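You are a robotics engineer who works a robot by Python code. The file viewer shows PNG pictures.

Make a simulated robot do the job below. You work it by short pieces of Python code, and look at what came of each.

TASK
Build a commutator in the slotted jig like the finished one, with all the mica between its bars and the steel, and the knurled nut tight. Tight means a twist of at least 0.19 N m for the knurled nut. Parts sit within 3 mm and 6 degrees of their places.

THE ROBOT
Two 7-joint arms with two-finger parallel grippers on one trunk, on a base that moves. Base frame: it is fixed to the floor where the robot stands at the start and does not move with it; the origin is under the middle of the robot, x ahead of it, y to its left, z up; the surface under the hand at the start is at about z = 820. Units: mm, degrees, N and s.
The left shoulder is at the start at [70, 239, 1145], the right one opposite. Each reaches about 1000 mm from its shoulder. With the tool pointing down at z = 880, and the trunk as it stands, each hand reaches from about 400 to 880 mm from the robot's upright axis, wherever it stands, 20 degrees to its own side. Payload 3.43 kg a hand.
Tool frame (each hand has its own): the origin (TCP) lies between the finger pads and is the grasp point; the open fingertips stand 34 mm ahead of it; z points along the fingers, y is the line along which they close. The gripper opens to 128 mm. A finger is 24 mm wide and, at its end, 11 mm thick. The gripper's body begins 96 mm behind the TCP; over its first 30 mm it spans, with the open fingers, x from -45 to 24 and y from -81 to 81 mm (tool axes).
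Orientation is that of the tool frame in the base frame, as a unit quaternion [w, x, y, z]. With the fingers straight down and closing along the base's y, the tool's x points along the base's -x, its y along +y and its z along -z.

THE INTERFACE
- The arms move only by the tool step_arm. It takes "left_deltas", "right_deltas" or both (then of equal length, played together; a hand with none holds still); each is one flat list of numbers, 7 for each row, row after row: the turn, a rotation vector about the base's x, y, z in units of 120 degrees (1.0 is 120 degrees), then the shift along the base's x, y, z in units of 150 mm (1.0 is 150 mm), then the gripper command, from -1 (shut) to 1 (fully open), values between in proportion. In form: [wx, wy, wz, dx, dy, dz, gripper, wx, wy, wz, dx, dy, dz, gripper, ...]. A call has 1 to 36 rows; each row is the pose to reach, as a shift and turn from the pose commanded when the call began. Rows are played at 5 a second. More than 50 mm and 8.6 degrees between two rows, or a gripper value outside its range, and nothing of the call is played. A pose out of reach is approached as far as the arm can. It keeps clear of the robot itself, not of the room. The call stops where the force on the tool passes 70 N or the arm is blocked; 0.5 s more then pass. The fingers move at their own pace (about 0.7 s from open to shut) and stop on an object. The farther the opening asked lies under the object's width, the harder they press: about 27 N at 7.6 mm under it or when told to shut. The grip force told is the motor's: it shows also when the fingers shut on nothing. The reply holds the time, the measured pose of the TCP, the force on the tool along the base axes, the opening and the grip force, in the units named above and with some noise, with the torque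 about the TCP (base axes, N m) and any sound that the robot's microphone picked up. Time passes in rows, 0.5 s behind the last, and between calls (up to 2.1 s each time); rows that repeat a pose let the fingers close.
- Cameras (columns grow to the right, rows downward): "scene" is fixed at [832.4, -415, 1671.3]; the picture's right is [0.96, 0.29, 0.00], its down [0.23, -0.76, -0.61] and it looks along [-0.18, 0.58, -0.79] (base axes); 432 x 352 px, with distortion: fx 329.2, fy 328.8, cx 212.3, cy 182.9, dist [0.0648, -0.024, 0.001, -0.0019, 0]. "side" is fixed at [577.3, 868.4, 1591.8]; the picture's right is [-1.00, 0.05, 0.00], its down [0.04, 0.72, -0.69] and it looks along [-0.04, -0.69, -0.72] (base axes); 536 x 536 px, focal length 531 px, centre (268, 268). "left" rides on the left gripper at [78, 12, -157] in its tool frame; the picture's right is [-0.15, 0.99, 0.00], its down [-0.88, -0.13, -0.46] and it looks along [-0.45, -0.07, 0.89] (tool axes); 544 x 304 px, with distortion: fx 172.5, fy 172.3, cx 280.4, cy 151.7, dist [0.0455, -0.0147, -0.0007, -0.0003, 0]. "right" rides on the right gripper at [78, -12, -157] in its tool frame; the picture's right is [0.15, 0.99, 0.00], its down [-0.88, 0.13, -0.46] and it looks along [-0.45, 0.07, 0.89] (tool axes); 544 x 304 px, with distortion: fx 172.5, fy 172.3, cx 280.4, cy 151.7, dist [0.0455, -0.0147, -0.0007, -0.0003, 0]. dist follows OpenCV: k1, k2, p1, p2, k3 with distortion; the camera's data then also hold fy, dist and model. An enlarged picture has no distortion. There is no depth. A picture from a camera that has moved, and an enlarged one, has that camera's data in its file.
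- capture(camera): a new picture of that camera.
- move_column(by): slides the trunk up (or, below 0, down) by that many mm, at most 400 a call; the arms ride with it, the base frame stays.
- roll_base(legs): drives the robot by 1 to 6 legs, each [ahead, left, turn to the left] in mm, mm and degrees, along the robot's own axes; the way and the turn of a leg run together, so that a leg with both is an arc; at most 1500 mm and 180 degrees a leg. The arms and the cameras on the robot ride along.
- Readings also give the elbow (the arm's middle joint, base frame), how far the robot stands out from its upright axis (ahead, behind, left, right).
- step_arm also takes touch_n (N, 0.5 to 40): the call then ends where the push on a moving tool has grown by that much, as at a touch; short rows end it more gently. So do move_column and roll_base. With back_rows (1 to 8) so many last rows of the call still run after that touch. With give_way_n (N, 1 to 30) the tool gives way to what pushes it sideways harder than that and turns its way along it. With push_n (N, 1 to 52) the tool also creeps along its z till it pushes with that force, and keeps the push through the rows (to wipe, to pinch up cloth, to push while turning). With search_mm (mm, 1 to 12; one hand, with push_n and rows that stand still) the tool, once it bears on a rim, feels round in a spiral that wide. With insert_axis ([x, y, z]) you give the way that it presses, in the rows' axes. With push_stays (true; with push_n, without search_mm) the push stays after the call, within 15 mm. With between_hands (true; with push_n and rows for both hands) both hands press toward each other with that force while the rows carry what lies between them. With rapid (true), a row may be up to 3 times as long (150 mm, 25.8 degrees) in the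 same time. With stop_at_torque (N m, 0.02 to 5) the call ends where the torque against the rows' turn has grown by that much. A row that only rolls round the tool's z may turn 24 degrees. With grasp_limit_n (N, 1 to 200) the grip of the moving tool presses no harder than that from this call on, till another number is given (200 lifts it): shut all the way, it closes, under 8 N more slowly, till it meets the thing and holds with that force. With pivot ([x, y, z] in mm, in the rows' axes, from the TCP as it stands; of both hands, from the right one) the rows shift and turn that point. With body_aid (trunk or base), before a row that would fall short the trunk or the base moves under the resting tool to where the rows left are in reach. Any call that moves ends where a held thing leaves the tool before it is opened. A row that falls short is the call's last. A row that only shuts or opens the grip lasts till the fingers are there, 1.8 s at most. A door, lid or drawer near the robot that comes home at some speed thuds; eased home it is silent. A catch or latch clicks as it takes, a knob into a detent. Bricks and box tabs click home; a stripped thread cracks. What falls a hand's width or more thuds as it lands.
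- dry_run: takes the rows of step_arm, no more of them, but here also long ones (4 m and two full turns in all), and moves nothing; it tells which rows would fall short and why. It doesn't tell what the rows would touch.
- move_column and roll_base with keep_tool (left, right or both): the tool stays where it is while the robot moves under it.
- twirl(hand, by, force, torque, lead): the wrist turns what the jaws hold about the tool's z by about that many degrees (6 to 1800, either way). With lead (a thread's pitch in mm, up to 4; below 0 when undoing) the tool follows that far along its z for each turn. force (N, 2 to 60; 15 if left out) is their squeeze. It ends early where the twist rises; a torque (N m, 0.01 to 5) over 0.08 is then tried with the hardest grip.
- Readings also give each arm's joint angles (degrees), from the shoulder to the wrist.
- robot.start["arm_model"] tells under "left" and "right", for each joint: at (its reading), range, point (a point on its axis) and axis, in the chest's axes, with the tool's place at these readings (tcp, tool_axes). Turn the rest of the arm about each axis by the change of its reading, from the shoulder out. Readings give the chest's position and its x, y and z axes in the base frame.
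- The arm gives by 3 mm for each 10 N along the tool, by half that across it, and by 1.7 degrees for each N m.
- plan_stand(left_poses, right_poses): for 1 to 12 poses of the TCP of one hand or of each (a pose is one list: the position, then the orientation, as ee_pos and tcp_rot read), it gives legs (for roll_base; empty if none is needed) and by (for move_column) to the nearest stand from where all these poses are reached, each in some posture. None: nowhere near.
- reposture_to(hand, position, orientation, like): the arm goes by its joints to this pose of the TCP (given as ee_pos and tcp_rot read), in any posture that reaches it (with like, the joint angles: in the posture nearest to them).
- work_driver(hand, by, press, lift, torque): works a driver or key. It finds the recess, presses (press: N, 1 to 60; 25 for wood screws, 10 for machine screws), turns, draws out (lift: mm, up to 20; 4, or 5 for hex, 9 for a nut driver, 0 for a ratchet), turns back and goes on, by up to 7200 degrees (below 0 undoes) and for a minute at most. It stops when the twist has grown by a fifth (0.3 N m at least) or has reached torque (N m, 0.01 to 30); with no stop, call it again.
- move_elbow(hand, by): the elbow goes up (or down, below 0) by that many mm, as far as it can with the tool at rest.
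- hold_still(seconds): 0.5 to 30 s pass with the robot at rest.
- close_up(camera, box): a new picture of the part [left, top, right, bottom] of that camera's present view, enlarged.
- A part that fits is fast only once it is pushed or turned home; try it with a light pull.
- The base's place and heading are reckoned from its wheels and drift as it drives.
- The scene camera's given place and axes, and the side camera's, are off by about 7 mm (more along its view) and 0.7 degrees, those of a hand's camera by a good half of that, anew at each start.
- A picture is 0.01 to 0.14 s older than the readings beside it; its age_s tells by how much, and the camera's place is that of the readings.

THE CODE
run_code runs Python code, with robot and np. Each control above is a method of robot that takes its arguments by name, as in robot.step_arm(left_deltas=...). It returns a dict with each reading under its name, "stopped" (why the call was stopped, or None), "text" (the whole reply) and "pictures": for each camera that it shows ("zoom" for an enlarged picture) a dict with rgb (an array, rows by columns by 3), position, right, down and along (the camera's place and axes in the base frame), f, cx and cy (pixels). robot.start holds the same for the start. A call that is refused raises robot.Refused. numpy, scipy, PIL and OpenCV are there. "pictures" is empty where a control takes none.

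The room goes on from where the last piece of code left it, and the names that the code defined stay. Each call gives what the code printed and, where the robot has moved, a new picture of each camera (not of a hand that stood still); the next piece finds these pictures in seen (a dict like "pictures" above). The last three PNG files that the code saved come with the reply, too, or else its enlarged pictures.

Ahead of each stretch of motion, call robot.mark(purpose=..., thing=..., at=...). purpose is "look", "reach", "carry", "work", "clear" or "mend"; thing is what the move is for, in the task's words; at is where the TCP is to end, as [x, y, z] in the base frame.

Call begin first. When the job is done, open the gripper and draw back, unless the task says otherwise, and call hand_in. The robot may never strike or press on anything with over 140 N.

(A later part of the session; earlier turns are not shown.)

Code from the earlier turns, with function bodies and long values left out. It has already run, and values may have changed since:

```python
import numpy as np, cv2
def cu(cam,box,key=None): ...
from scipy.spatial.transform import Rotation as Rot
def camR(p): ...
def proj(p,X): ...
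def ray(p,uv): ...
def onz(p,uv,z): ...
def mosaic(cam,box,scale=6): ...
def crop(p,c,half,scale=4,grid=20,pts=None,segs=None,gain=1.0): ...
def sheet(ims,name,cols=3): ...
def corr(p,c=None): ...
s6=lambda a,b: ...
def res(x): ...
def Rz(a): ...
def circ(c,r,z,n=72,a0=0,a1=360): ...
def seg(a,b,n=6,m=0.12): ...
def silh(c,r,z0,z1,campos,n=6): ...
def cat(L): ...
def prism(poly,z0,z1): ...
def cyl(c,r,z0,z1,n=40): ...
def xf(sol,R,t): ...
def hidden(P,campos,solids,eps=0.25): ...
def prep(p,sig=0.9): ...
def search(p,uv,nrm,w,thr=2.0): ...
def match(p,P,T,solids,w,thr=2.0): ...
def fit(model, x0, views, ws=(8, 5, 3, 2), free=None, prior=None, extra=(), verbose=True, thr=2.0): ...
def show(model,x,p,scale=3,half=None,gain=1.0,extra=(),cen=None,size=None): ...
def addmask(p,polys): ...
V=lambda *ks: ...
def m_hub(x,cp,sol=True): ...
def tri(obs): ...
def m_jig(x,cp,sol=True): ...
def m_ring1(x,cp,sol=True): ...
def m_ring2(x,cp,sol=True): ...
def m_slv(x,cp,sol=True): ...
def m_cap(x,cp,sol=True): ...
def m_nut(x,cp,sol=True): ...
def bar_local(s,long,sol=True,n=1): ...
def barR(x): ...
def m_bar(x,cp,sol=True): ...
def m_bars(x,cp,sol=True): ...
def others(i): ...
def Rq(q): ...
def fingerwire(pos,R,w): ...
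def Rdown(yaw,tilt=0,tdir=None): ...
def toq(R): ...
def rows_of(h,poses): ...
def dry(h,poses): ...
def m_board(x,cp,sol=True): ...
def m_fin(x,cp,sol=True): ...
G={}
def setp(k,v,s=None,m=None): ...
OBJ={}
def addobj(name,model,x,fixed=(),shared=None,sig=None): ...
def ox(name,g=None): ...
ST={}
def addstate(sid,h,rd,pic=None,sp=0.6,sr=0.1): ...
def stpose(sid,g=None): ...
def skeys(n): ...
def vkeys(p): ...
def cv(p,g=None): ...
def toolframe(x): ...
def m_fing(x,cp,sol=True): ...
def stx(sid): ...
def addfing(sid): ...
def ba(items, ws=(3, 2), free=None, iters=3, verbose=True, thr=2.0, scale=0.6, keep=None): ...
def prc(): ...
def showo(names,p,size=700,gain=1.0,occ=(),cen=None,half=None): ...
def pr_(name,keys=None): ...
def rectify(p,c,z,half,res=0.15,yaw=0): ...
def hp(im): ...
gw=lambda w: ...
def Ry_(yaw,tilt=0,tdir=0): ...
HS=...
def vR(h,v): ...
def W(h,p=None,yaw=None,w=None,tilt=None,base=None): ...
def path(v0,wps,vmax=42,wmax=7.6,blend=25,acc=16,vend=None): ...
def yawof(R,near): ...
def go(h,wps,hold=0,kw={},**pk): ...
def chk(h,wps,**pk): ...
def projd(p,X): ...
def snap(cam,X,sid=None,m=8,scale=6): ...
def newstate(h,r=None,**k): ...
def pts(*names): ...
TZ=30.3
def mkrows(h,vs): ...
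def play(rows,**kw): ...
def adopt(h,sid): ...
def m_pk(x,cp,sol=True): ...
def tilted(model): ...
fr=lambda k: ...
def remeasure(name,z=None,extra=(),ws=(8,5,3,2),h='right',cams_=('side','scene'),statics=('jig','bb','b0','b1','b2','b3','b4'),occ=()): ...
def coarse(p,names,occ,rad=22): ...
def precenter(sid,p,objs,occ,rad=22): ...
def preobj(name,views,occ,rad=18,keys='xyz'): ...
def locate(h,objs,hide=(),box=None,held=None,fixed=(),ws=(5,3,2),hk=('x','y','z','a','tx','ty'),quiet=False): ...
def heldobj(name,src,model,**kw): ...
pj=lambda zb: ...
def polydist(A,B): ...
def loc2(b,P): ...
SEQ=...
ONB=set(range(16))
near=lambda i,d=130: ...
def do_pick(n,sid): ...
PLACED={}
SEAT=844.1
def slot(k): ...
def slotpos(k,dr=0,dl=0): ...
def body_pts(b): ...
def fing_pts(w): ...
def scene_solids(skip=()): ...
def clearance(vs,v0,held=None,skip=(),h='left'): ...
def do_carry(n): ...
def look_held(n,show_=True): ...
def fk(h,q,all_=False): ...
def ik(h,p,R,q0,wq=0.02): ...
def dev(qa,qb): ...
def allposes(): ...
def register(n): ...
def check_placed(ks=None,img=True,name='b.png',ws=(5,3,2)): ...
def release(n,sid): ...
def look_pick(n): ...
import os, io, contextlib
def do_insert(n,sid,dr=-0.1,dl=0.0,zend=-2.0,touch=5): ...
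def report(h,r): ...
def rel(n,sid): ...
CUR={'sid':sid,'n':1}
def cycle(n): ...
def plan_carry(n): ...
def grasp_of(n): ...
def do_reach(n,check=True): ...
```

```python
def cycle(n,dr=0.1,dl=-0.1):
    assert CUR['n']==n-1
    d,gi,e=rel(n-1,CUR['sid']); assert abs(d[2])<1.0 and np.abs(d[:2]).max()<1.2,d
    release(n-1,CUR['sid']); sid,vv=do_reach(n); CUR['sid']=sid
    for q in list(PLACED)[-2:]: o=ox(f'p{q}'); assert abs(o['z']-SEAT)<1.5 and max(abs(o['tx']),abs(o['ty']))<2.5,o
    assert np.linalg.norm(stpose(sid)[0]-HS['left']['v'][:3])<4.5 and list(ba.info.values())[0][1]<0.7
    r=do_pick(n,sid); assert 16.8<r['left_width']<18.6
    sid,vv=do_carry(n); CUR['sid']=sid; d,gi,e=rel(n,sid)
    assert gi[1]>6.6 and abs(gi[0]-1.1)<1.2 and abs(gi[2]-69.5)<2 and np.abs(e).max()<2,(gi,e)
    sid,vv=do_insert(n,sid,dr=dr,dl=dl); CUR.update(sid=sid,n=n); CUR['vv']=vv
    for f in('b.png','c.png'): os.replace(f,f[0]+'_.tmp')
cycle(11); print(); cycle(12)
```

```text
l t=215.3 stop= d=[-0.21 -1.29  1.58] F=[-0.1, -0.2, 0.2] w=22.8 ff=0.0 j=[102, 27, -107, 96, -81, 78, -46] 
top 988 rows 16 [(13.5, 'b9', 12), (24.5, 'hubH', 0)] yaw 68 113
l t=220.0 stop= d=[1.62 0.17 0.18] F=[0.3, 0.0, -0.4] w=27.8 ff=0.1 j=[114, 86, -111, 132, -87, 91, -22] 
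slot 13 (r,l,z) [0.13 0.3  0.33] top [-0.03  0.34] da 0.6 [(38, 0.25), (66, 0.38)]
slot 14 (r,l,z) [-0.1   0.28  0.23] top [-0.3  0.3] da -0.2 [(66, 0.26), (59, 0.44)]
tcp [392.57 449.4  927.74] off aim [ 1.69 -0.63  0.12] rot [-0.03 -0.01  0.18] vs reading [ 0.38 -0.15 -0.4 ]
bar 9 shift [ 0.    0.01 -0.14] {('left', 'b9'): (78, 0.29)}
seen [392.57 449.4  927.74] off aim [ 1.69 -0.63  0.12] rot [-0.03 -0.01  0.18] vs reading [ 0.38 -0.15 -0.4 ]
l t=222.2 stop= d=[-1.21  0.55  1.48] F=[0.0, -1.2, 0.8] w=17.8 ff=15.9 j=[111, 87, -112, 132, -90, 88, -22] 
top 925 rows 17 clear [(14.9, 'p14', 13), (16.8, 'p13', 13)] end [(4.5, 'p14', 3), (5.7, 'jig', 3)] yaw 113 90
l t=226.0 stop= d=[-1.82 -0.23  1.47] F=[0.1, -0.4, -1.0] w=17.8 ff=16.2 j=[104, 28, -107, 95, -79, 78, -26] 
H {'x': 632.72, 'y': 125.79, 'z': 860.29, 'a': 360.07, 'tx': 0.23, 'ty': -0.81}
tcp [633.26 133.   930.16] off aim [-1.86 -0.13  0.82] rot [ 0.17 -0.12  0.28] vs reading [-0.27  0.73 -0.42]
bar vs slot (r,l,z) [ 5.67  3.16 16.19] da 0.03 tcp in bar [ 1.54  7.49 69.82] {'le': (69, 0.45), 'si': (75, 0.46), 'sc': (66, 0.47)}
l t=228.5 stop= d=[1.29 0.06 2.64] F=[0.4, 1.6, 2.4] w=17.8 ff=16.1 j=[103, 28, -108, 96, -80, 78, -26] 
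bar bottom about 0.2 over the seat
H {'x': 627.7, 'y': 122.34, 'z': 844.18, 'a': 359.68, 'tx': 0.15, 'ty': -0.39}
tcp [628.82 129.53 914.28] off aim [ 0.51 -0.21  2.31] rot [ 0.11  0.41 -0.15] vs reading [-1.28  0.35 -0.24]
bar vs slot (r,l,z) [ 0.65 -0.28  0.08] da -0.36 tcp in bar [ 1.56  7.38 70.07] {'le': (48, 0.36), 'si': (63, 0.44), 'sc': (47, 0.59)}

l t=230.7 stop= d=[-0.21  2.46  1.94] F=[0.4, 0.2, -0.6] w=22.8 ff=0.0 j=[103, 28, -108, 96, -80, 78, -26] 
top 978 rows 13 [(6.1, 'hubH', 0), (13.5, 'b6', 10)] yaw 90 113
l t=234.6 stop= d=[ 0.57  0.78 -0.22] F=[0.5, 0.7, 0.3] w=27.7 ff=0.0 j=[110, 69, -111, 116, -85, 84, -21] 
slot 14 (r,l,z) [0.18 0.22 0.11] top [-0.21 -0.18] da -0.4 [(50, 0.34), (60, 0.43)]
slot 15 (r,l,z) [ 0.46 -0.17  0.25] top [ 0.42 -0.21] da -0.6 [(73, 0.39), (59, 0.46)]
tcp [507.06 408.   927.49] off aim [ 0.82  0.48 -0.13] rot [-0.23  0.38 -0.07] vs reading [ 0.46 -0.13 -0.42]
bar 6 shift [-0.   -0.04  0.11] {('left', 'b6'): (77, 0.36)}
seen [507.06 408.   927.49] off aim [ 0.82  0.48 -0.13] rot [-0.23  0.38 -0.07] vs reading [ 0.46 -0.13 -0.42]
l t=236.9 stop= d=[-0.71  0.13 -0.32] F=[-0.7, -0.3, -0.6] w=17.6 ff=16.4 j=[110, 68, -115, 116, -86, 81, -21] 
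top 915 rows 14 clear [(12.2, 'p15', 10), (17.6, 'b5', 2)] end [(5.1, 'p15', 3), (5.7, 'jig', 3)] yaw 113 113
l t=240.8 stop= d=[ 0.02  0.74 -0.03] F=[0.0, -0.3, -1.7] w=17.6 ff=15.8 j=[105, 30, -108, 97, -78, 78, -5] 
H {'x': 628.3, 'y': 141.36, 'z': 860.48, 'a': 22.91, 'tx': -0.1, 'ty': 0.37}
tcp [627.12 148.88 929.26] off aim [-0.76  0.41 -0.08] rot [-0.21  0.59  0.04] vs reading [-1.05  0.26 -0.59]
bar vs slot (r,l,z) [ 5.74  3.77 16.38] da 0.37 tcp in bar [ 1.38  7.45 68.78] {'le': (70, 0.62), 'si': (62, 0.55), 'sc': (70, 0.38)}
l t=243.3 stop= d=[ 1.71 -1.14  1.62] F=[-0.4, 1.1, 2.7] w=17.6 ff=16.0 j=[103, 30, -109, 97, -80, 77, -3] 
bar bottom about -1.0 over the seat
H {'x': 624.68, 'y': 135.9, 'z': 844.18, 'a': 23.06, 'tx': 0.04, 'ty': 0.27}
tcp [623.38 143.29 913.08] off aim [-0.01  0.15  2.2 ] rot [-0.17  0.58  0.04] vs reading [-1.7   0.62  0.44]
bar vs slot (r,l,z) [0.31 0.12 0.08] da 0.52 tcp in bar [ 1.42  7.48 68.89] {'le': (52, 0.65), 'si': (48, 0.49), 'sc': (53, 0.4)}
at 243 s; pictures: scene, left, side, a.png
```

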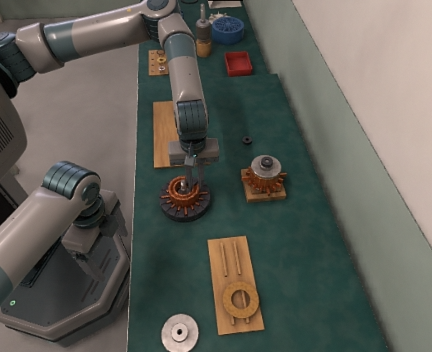

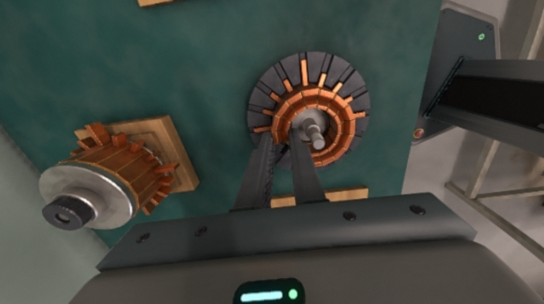

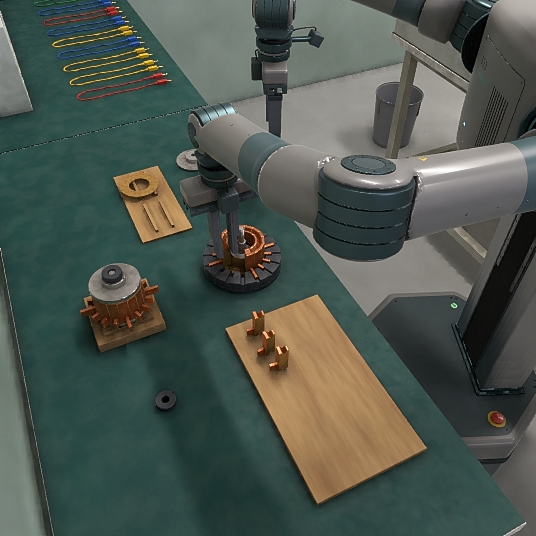

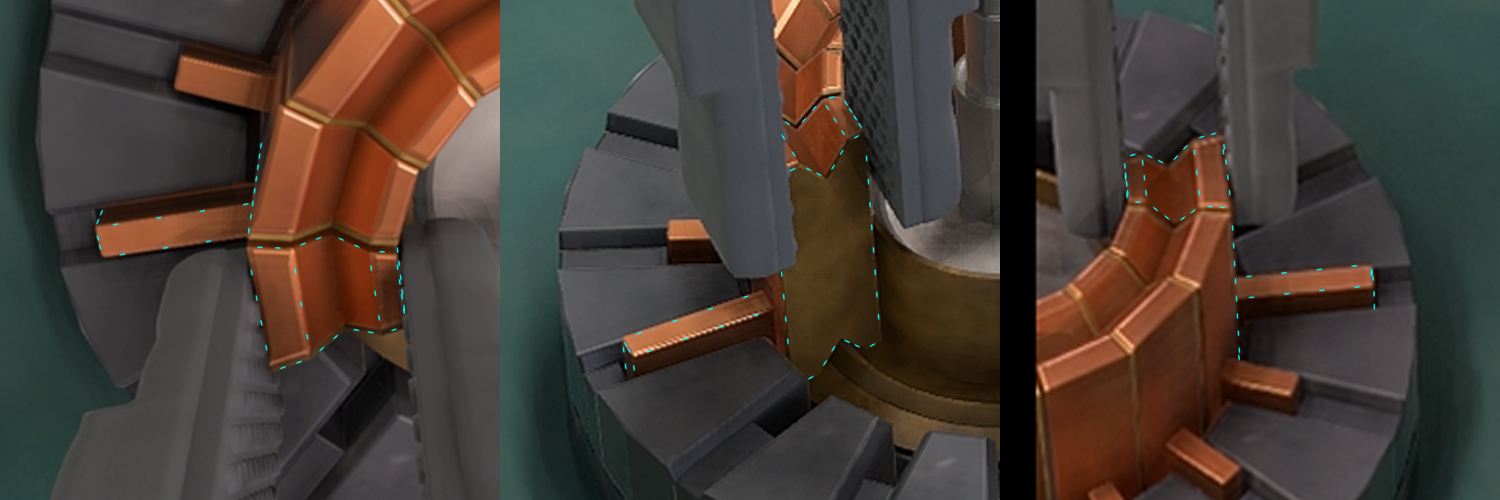

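```python
cycle(13,dr=0.2,dl=-0.2)
```

```text
l t=244.9 stop= d=[ 1.71 -1.24  1.72] F=[0.0, 0.2, 0.3] w=25.0 ff=0.0 j=[103, 30, -108, 97, -80, 77, -3] 
top 955 rows 11 [(7.5, 'hubH', 0), (13.5, 'b5', 8)] yaw 113 106
l t=248.5 stop= d=[ 0.51 -0.33  0.28] F=[-1.1, -0.7, -0.4] w=27.9 ff=0.0 j=[109, 64, -111, 114, -84, 83, -25] 
slot 15 (r,l,z) [ 0.7  -0.11  0.21] top [ 0.38 -0.69] da -0.2 [(50, 0.39), (57, 0.33)]
slot 0 (r,l,z) [ 0.23 -0.2   0.23] top [ 0.12 -0.37] da 0.3 [(70, 0.33), (53, 0.27)]
tcp [528.27 379.13 927.46] off aim [ 0.09 -0.59 -0.16] rot [-0.2   0.3  -0.17] vs reading [-0.72 -0.57 -0.63]
bar 5 shift [ 0.04 -0.03  0.44] {('left', 'b5'): (74, 0.3)}
seen [528.27 379.13 927.46] off aim [ 0.09 -0.59 -0.16] rot [-0.2   0.3  -0.17] vs reading [-0.72 -0.57 -0.63]
l t=250.7 stop= d=[-0.37  0.61 -0.72] F=[0.0, -1.0, 0.8] w=17.5 ff=15.7 j=[106, 64, -112, 114, -86, 81, -25] 
top 915 rows 13 clear [(9.8, 'p0', 9), (15.7, 'b3', 3)] end [(5.1, 'p0', 3), (5.7, 'jig', 3)] yaw 107 135
l t=254.3 stop= d=[0.78 0.84 0.17] F=[1.0, -0.2, 0.0] w=17.5 ff=16.0 j=[106, 32, -109, 100, -79, 77, 19] 
H {'x': 618.93, 'y': 153.91, 'z': 859.83, 'a': 45.28, 'tx': -0.31, 'ty': 0.3}
tcp [614.95 160.25 929.76] off aim [-0.37  0.39  0.43] rot [-0.22  0.17  0.07] vs reading [-0.63 -0.28 -0.22]
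bar vs slot (r,l,z) [ 6.41  3.74 15.73] da 0.24 tcp in bar [ 1.17  7.29 69.94] {'le': (68, 0.41), 'si': (53, 0.36), 'sc': (54, 0.37)}
l t=256.7 stop= d=[1.06 0.63 1.67] F=[-0.7, -1.2, 2.0] w=17.5 ff=16.2 j=[104, 32, -110, 100, -80, 76, 20] 
bar bottom about -0.5 over the seat
H {'x': 617.16, 'y': 147.06, 'z': 844.19, 'a': 45.03, 'tx': -0.2, 'ty': 0.42}
tcp [613.31 153.34 914.01] off aim [-0.03  0.27  1.98] rot [-0.21  0.25  0.07] vs reading [-1.78  0.05 -0.04]
bar vs slot (r,l,z) [0.32 0.16 0.09] da -0.0 tcp in bar [ 1.18  7.35 69.82] {'le': (50, 0.48), 'si': (40, 0.37), 'sc': (37, 0.45)}
at 257 s; pictures: scene, left, side, a.png
```

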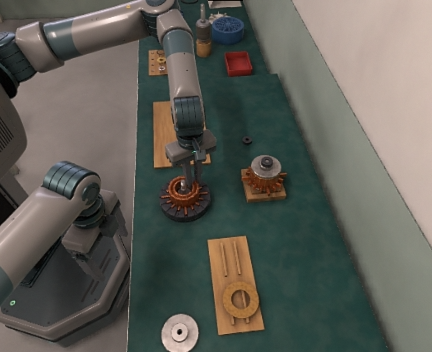

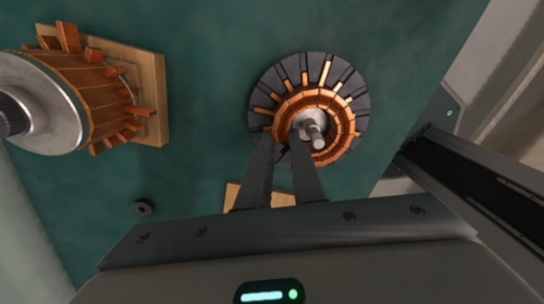

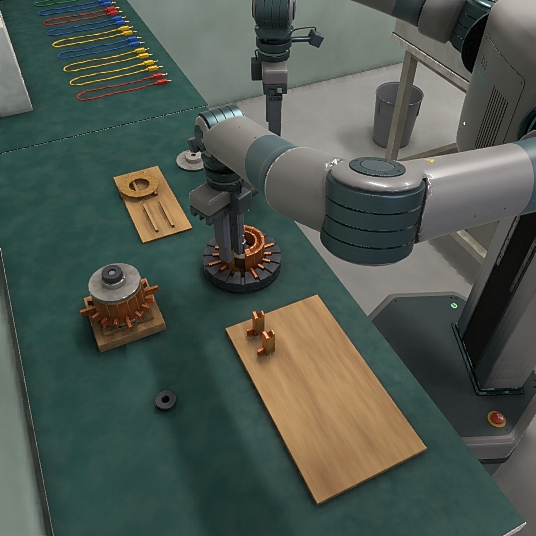

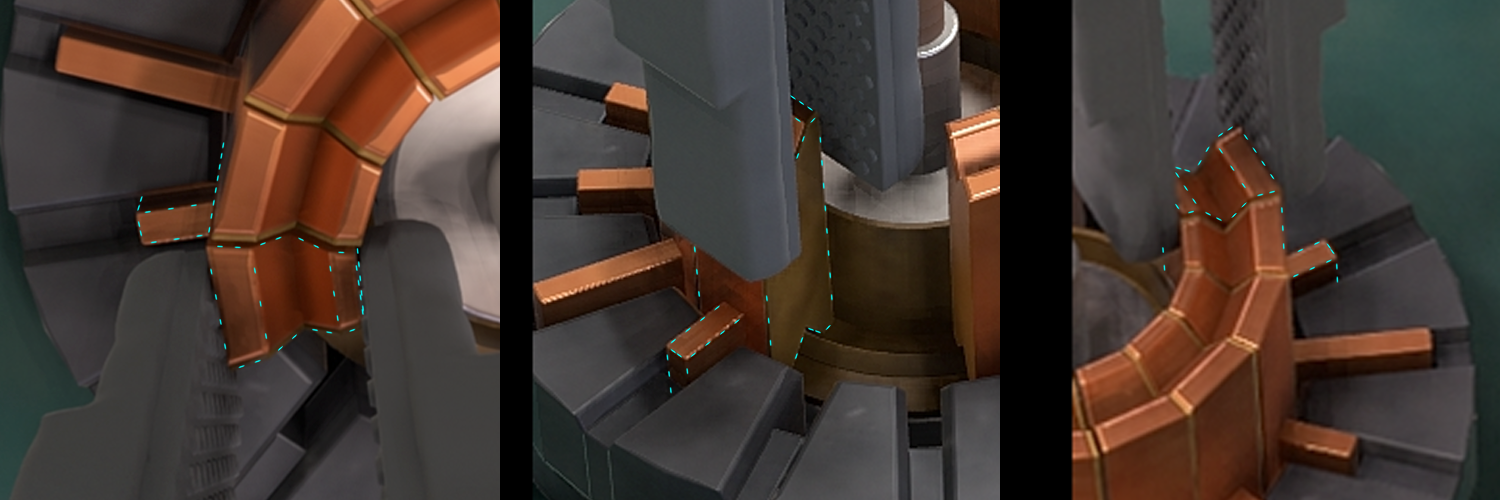

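```python
def grasp_of(n):
    k,i,opt=SEQ[n]; b=ox(f'b{i}'); yo=(7.5 if opt==1 else 8.3) if n<14 else 0.; dep=10.5 if n<14 else 4.8
    yaw=b['a']+90 if opt==1 else (b['a']-90)%360
    return np.array([*loc2(b,[((b['xi']+b['xo'])/2,yo)])[0],b['z']+b['H']-dep+TZ]),yaw
release(13,CUR['sid']); sid,vv=do_reach(14)
assert np.linalg.norm(stpose(sid)[0]-HS['left']['v'][:3])<4.5
r=do_pick(14,sid); assert 16.8<r['left_width']<18.6
# check the depth of the grip before lifting
i=SEQ[14][1]; heldobj('H',f'b{i}',m_bar); sid,vv,ms=locate('left',[f'b{m}' for m in ONB if m!=i]+['bb','jig'],box=[f'b{m}' for m in ONB],held='H',fixed=['side'],quiet=True)
o=ox('H'); print('tcp in bar',barR(o).T@(stpose(sid)[0]-[o['x'],o['y'],o['z']]))
sheet([showo(['H','F'+sid],v,500,1.1) for v in vv],'a.png',2); os.remove('c.png')
```

```text
l t=257.5 stop= d=[-0.24 -0.67 -1.43] F=[0.1, 0.7, -0.1] w=24.7 ff=0.0 j=[104, 32, -110, 100, -80, 76, 20] 
top 955 rows 10 [(9.8, 'hubH', 0), (14.2, 'b3', 7)] yaw 135 114
l t=260.2 stop= d=[0.05 0.66 0.28] F=[0.2, 0.3, -0.1] w=27.9 ff=0.1 j=[109, 57, -112, 112, -83, 81, -14] 
slot 0 (r,l,z) [ 0.3  -0.26  0.15] top [ 0.11 -0.44] da 0.3 [(55, 0.26), (52, 0.21)]
slot 1 (r,l,z) [ 0.49 -0.08  0.34] top [0.36 0.14] da 0.1 [(46, 0.26), (46, 0.23)]
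tcp [551.36 340.65 927.9 ] off aim [ 0.81  0.51 -0.42] rot [-0.06  0.12  0.12] vs reading [ 0.05  0.   -0.23]
bar 3 shift [ 0.02 -0.02  0.26] {('left', 'b3'): (77, 0.23)}
seen [551.36 340.65 927.9 ] off aim [ 0.81  0.51 -0.42] rot [-0.06  0.12  0.12] vs reading [ 0.05  0.   -0.23]
l t=262.5 stop= d=[0.83 1.17 0.28] F=[-0.2, -1.2, -0.5] w=17.8 ff=16.5 j=[107, 57, -112, 112, -84, 79, -14] 
H {'x': 549.97, 'y': 339.73, 'z': 834.32, 'a': 23.98, 'tx': 0.01, 'ty': 0.04}
tcp [551.53 339.75 909.58] off aim [ 0.96 -0.38  0.26] rot [-0.09  0.29 -0.31] vs reading [-0.18 -0.67 -0.61]
tcp in bar [ 1.39 -0.58 75.26]
at 263 s; pictures: scene, left, side, b.png, a.png
```

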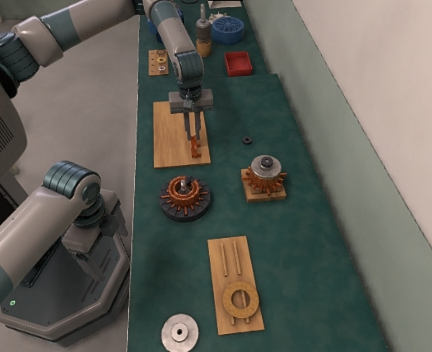

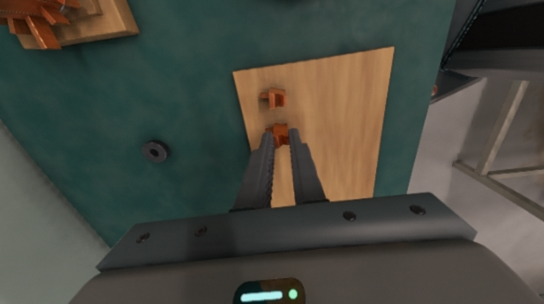

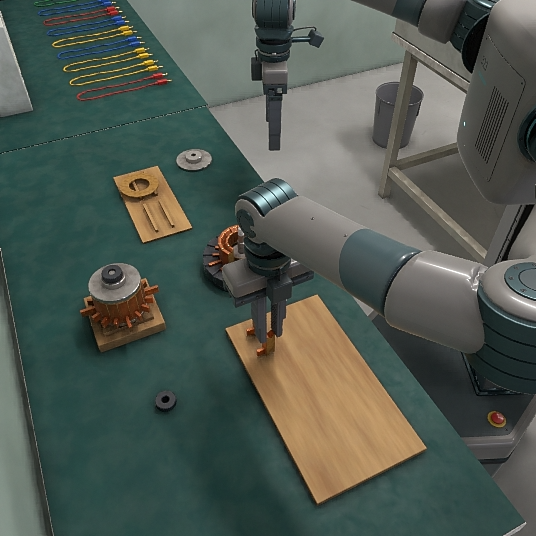

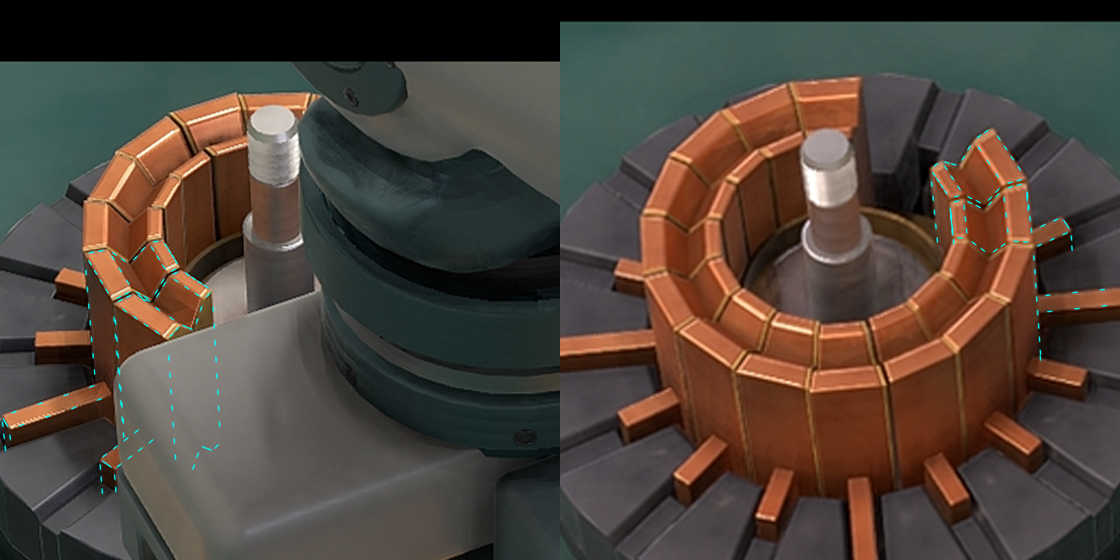

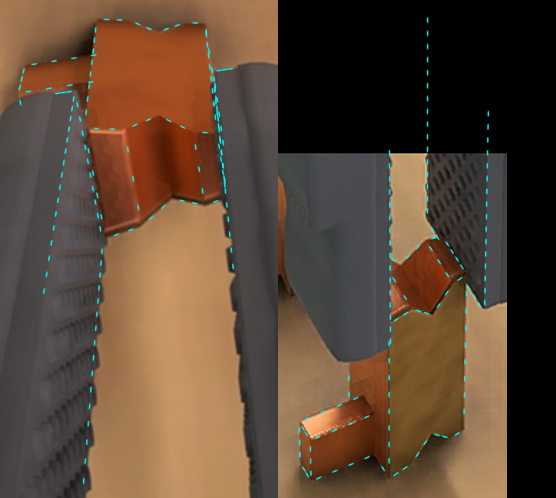

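```python
adopt('left',sid); HS['left']['E']*=0
sid,vv=do_carry(14); print(rel(14,sid))
```

```text
seen [551.53 339.75 909.58] off aim [ 0.96 -0.38  0.26] rot [-0.09  0.29 -0.31] vs reading [-0.18 -0.67 -0.61]
top 925 rows 13 clear [(8.7, 'p1', 9), (11.1, 'p4', 9)] end [(5.7, 'jig', 3), (5.7, 'p1', 3)] yaw 114 158
l t=265.9 stop= d=[-1.37  0.2  -0.83] F=[-0.3, 0.5, -0.5] w=17.8 ff=15.8 j=[109, 33, -112, 102, -77, 75, 42] 
H {'x': 602.84, 'y': 162.57, 'z': 859.91, 'a': 67.82, 'tx': 0.07, 'ty': -0.08}
tcp [603.79 163.41 934.9 ] off aim [-1.58  0.31 -0.14] rot [0.01 0.13 0.05] vs reading [-1.1   0.43 -0.15]
bar vs slot (r,l,z) [ 6.61  6.13 15.81] da 0.28 tcp in bar [ 1.26 -0.63 74.98] {'le': (66, 0.52), 'si': (56, 0.33), 'sc': (36, 0.27)}
(array([ 6.61,  6.13, 15.81]), array([ 1.26, -0.63, 74.98]), array([ 0.07, -0.08,  0.28]))
at 266 s; pictures: scene, left, side, a.png
```

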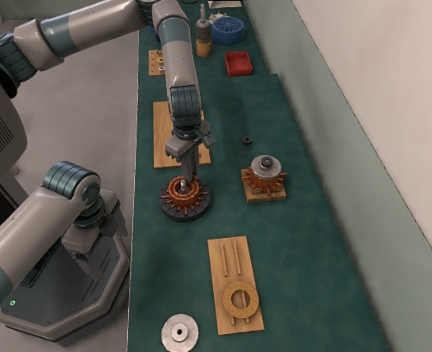

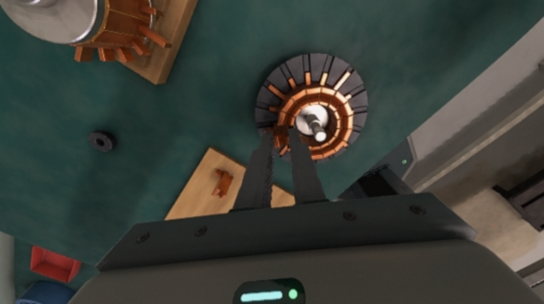

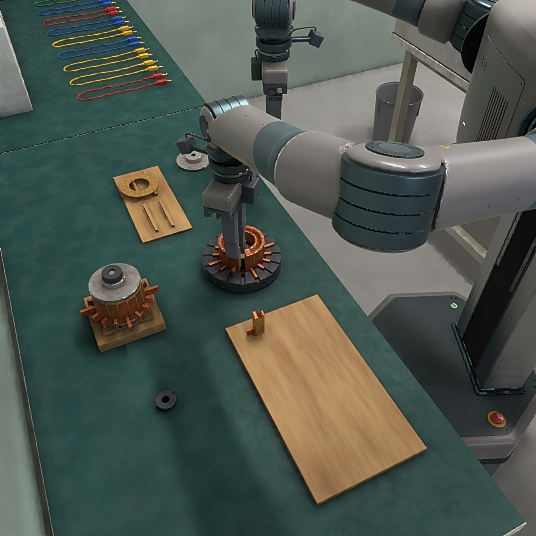

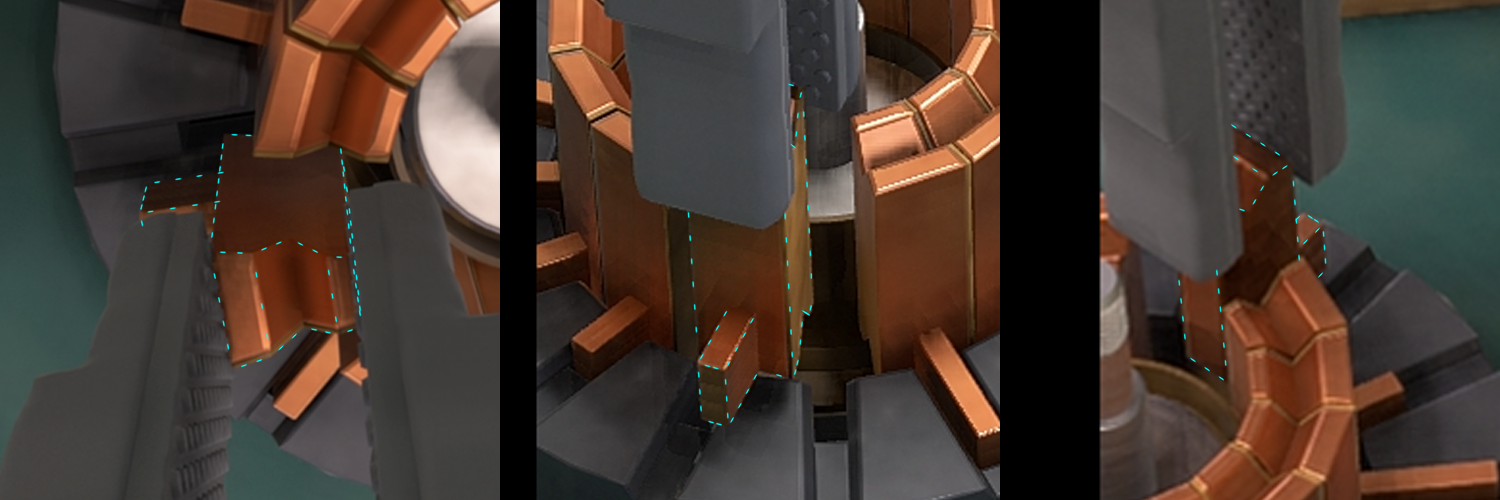

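```python
def do_insert2(n,sid,rows,dr=0.1,dl=0.0,touch=3):
    k,i,opt=SEQ[n]; o=ox('H'); t,R=stpose(sid); HS['left']['v'][:3]=t; P=np.array([o['x'],o['y'],o['z']]); th=slot(k)
    Rb=barR(o); e=np.degrees(Rot.from_matrix(Rb@Rz(th).T).as_rotvec()); e=np.where(np.abs(e)>[0.7,0.7,0.5],e-np.sign(e)*0.3,0); HS['left']['E']=e
    arm=Rot.from_rotvec(-np.radians(e)).as_matrix()@(t-P); tg=np.r_[slotpos(k,dr,dl),SEAT]+arm; v=HS['left']['v'].copy(); d=v[:3]-tg; d[2]=0
    r=play({'left':[W('left',tg+a*d+[0,0,z]) for a,z in rows]},touch_n=touch)
    z=r['left_ee_pos'][2]+(t[2]-ST[sid]['p'][2])-arm[2]; print('bar bottom about',round(z-SEAT,1),'over the seat')
    G['H.x'],G['H.y']=slotpos(k,dr,dl); G['H.z']=max(z,SEAT); G['H.a']=th
    return look_held(n)
sid,vv=do_insert2(14,sid,[(0.65,15.3),(0.3,14.7),(0.05,13.8),(0,12.5),(0,11),(0,9.4),(0,7.8),(0,6.4),(0,5.4)],dr=0.1,dl=-0.2); print(rel(14,sid))
```

```text
l t=268.0 stop= d=[ 1.45 -0.47  1.31] F=[-0.1, 0.1, -1.6] w=17.8 ff=16.2 j=[108, 32, -112, 101, -78, 74, 43] 
bar bottom about 6.6 over the seat
H {'x': 605.89, 'y': 154.54, 'z': 850.09, 'a': 67.09, 'tx': 0.54, 'ty': -0.11}
tcp [606.91 154.95 925.28] off aim [-0.24 -0.02  0.79] rot [-0.04  0.18  0.02] vs reading [-1.86  0.31 -0.68]
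bar vs slot (r,l,z) [0.36 0.24 5.99] da -0.45 tcp in bar [ 1.48 -0.63 75.18] {'le': (45, 0.7), 'si': (56, 0.25), 'sc': (17, 0.46)}
(array([0.36, 0.24, 5.99]), array([ 1.48, -0.63, 75.18]), array([ 0.54, -0.1 , -0.45]))
at 268 s; pictures: scene, left, side, a.png
```

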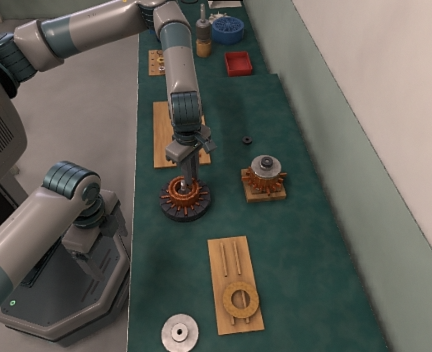

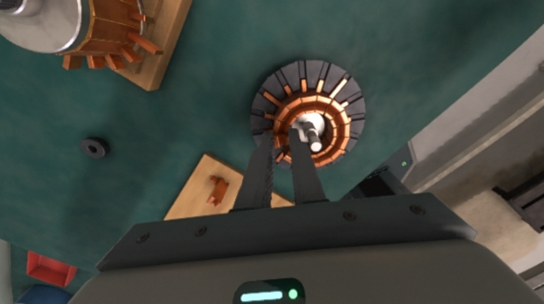

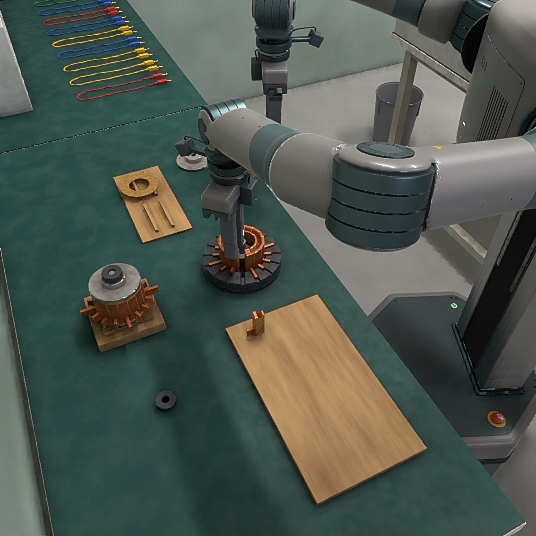

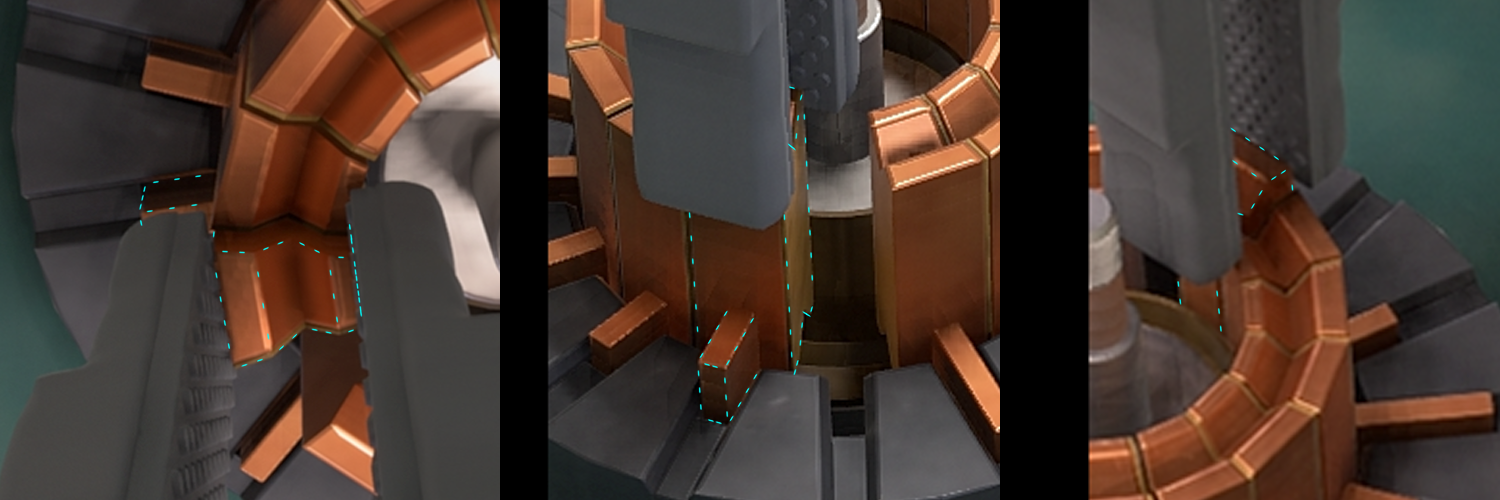

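```python
release(14,sid)
G['H.z']=SEAT; sid,vv=look_held(14); print(rel(14,sid))
```

```text
l t=269.2 stop= d=[ 1.65 -0.57  1.41] F=[0.3, 0.0, -0.5] w=25.4 ff=0.1 j=[108, 32, -112, 101, -78, 75, 43] 
H {'x': 606.36, 'y': 153.95, 'z': 844.31, 'a': 68.01, 'tx': 0.01, 'ty': -0.35}
tcp [607.15 154.69 925.08] off aim [-0.   -0.28  0.59] rot [-0.03  0.26  0.01] vs reading [-1.48  0.18 -1.26]
bar vs slot (r,l,z) [-0.   -0.41  0.21] da 0.47 tcp in bar [ 1.18 -0.91 80.76] {'le': (44, 0.44), 'si': (43, 0.33), 'sc': (19, 0.67)}
(array([-0.  , -0.41,  0.21]), array([ 1.18, -0.91, 80.76]), array([ 0.  , -0.35,  0.47]))
at 269 s; pictures: scene, left, side, a.png
```

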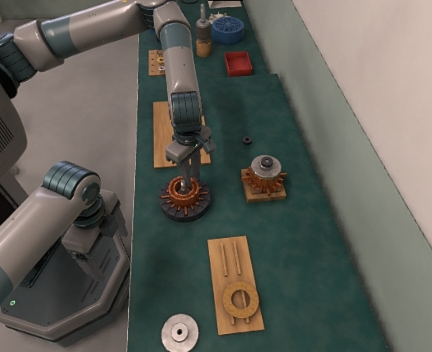

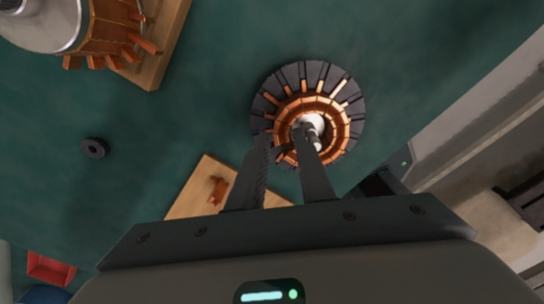

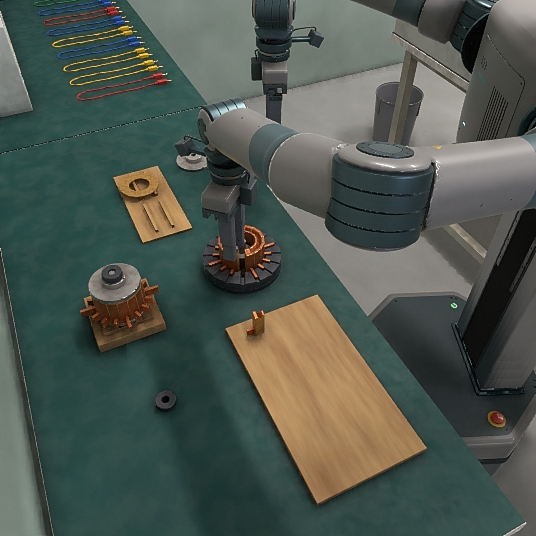

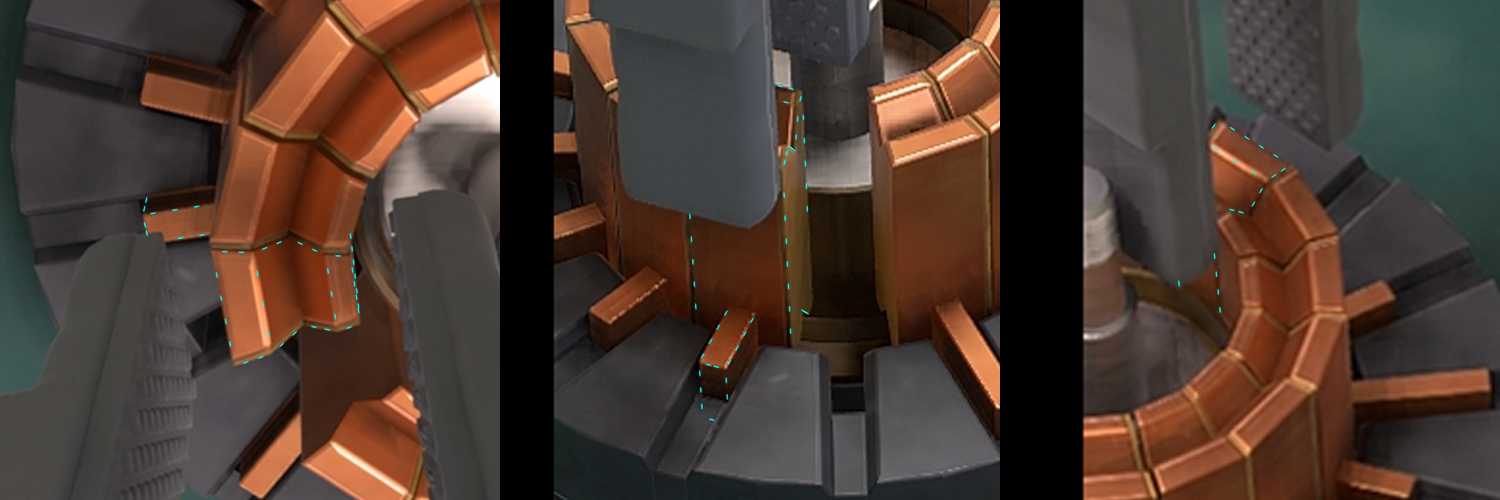

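```python
for a in('x','y','z','a'): G[f'p2.{a}']=G[f'H.{a}']
sid,vv=do_reach(15,check=False)
assert np.linalg.norm(stpose(sid)[0]-HS['left']['v'][:3])<4.5
r=do_pick(15,sid); assert 16.8<r['left_width']<18.6
i=SEQ[15][1]; heldobj('H',f'b{i}',m_bar); sid,vv,ms=locate('left',['bb','jig'],box=['b0','jig'],held='H',fixed=['side'],quiet=True,hide=[f'p{q}' for q in PLACED])
o=ox('H'); gi=barR(o).T@(stpose(sid)[0]-[o['x'],o['y'],o['z']]); print('tcp in bar',gi); assert gi[2]<76.3
adopt('left',sid); HS['left']['E']*=0
sid,vv=do_carry(15); print(rel(15,sid)); os.remove('c.png')
```

```text
top 955 rows 11 [(8.4, 'hubH', 0), (13.6, 'p1', 0)] yaw 158 106
l t=272.0 stop= d=[0.93 0.56 1.68] F=[0.4, 0.6, 0.0] w=27.3 ff=0.1 j=[108, 51, -112, 110, -82, 79, -18] 
tcp [567.77 297.7  929.11] off aim [1.2  0.06 0.79] rot [-0.19  0.19  0.15] vs reading [-0.14 -0.36 -0.36]
bar 0 shift [-0.    0.    0.11] {('left', 'b0'): (78, 0.27)}
seen [567.77 297.7  929.11] off aim [1.2  0.06 0.79] rot [-0.19  0.19  0.15] vs reading [-0.14 -0.36 -0.36]
l t=274.1 stop= d=[-0.87  0.46 -1.22] F=[-0.3, 0.1, -0.2] w=17.8 ff=15.8 j=[106, 51, -112, 110, -84, 78, -17] 
H {'x': 565.22, 'y': 297.33, 'z': 834.36, 'a': 16.9, 'tx': 0.12, 'ty': -0.79}
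tcp [565.74 298.19 908.51] off aim [-0.83  0.55 -0.81] rot [-0.32  0.27  0.05] vs reading [-0.27  0.26 -0.16]
tcp in bar [ 1.77  0.53 74.13]
seen [565.74 298.19 908.51] off aim [-0.83  0.55 -0.81] rot [-0.32  0.27  0.05] vs reading [-0.27  0.26 -0.16]
top 915 rows 16 clear [(12.0, 'p4', 12), (12.1, 'p2', 12)] end [(3.3, 'p4', 3), (3.8, 'p2', 1)] yaw 107 180
l t=277.8 stop= d=[ 0.48 -0.87  1.07] F=[0.1, 0.1, -0.3] w=17.8 ff=16.2 j=[112, 34, -116, 105, -76, 72, 65] 
H {'x': 592.45, 'y': 171.64, 'z': 861.36, 'a': 90.03, 'tx': 0.4, 'ty': 0.3}
tcp [592.1  172.39 935.42] off aim [-0.82 -0.39  0.39] rot [-0.36  0.02  0.09] vs reading [-1.04  0.28 -0.76]
bar vs slot (r,l,z) [14.94  0.47 17.26] da -0.01 tcp in bar [ 1.27  0.73 74.05] {'le': (65, 0.62), 'si': (39, 0.43), 'sc': (21, 0.3)}
(array([14.94,  0.47, 17.26]), array([ 1.27,  0.73, 74.05]), array([ 0.4 ,  0.3 , -0.01]))
at 278 s; pictures: scene, left, side, a.png
```

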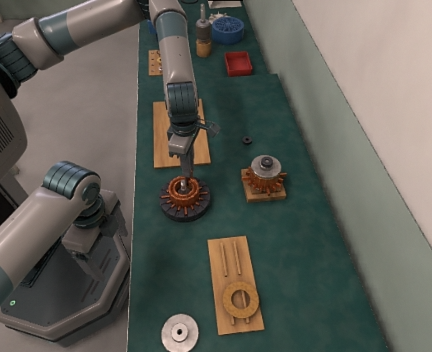

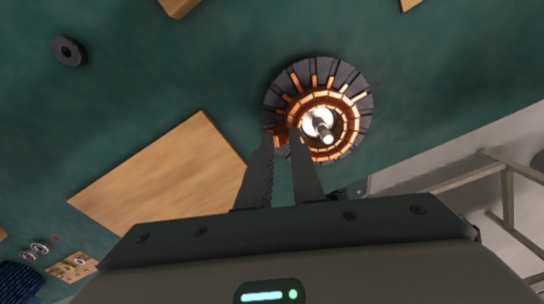

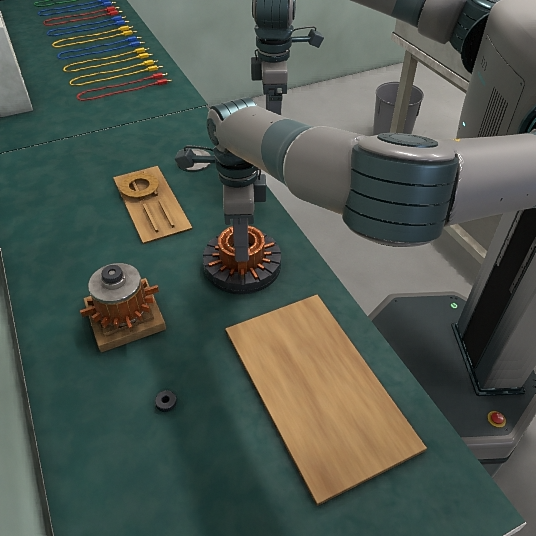

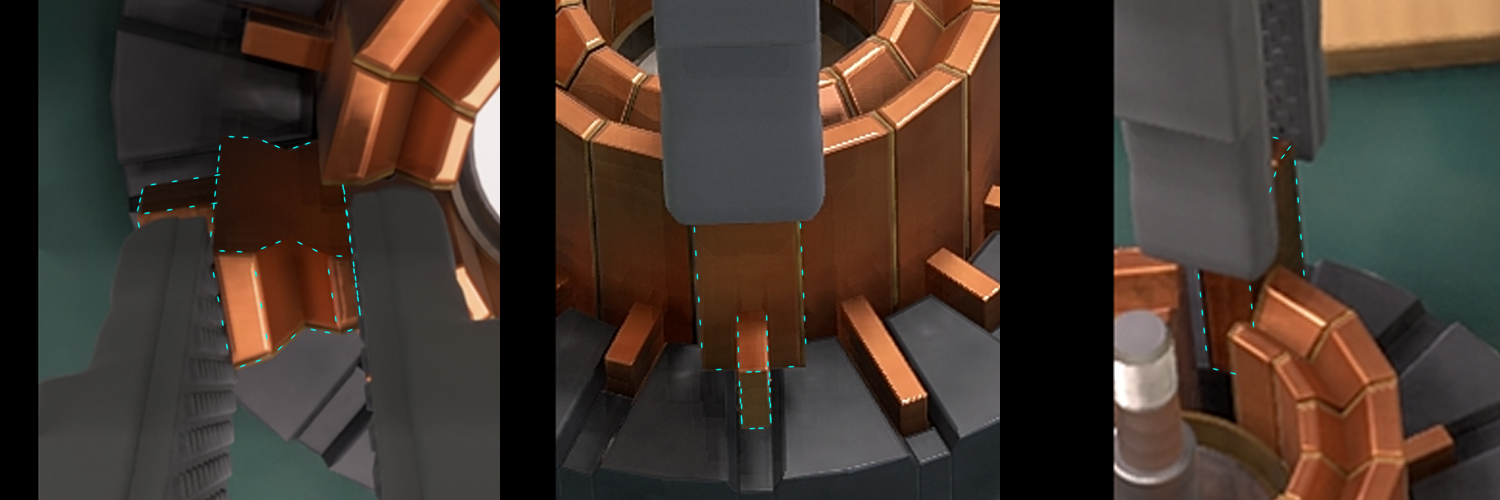

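```python
sid,vv=do_insert2(15,sid,[(0.8,16.6),(0.55,15.8),(0.32,15),(0.14,14.3),(0.03,13.4),(0,12.2),(0,10.8),(0,9.3),(0,7.8),(0,6.6),(0,5.9)],dr=0.0,dl=-0.3,touch=4); print(rel(15,sid))
```

```text
l t=280.2 stop= d=[ 0.72 -0.74  1.34] F=[-0.4, 0.8, -0.3] w=17.8 ff=16.1 j=[110, 32, -116, 104, -76, 72, 66] 
bar bottom about 6.5 over the seat
H {'x': 593.62, 'y': 156.68, 'z': 850.97, 'a': 90.51, 'tx': 0.58, 'ty': -0.21}
tcp [593.02 157.17 924.96] off aim [ 0.15 -0.28  0.9 ] rot [-0.26  0.05 -0.01] vs reading [-0.81  0.6  -0.68]
bar vs slot (r,l,z) [-0.02 -0.69  6.87] da 0.47 tcp in bar [ 1.24  0.32 73.98] {'le': (55, 0.51), 'si': (40, 0.51), 'sc': (12, 0.83)}
(array([-0.02, -0.69,  6.87]), array([ 1.24,  0.32, 73.98]), array([ 0.58, -0.21,  0.47]))
at 280 s; pictures: scene, left, side, a.png
```

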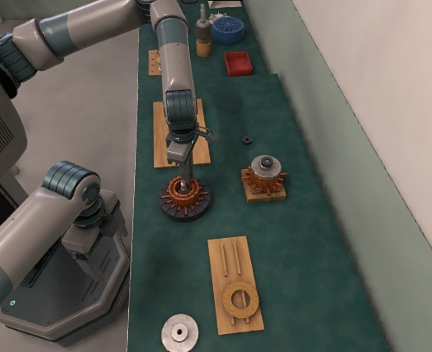

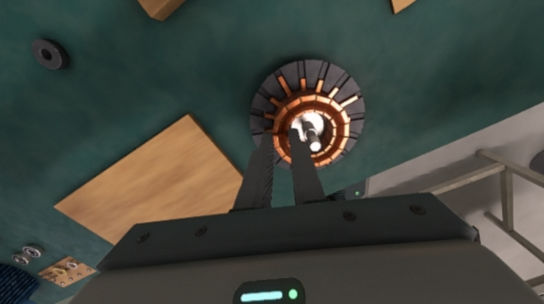

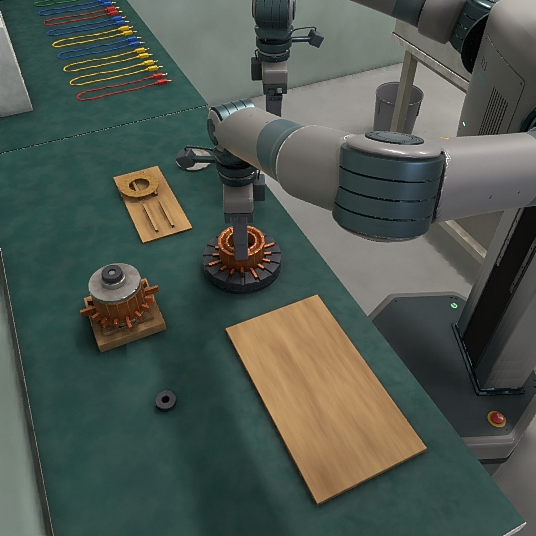

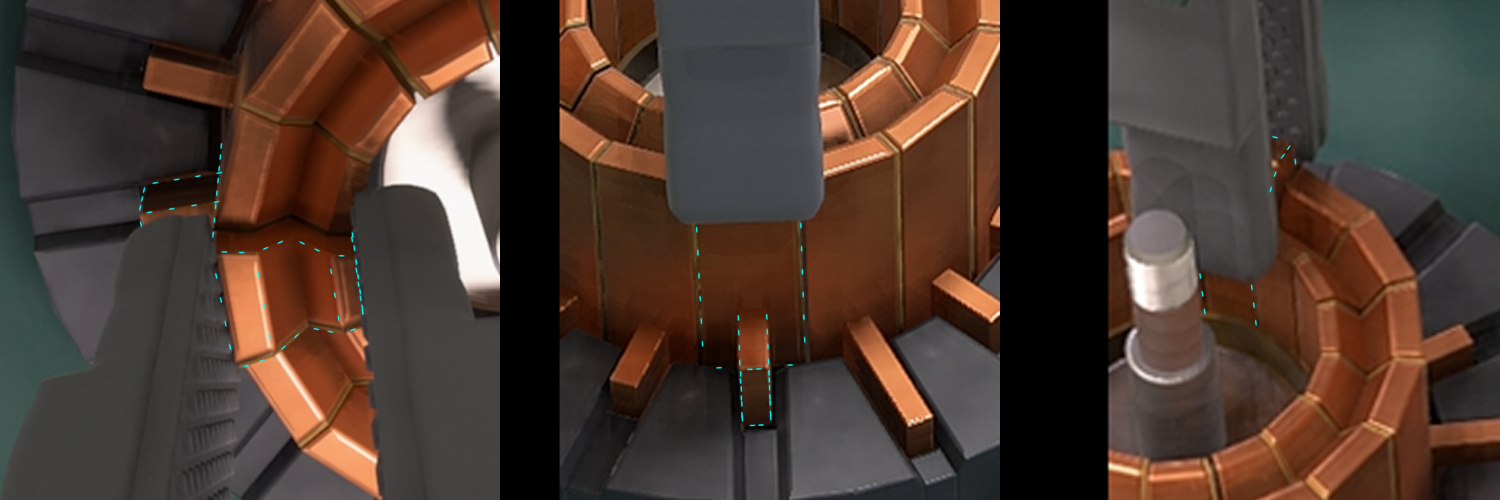

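```python
release(15,sid)
G['H.z']=SEAT; sid,vv=look_held(15); print(rel(15,sid))
```

```text
l t=280.8 stop= d=[ 0.22 -0.74 -0.26] F=[-0.1, -0.3, -0.8] w=22.5 ff=0.1 j=[110, 32, -116, 104, -76, 72, 66] 
H {'x': 593.64, 'y': 156.35, 'z': 844.37, 'a': 91.01, 'tx': -0.33, 'ty': -0.33}
tcp [593.21 156.77 924.08] off aim [ 0.33 -0.67  0.03] rot [-0.28  0.11  0.  ] vs reading [-0.01 -0.66  0.03]
bar vs slot (r,l,z) [-0.35 -0.71  0.27] da 0.97 tcp in bar [-0.04 -0.04 79.72] {'le': (47, 0.54), 'si': (22, 0.21), 'sc': (9, 0.81)}
(array([-0.35, -0.71,  0.27]), array([-0.04, -0.04, 79.72]), array([-0.34, -0.33,  0.97]))
at 281 s; pictures: scene, left, side, a.png
```

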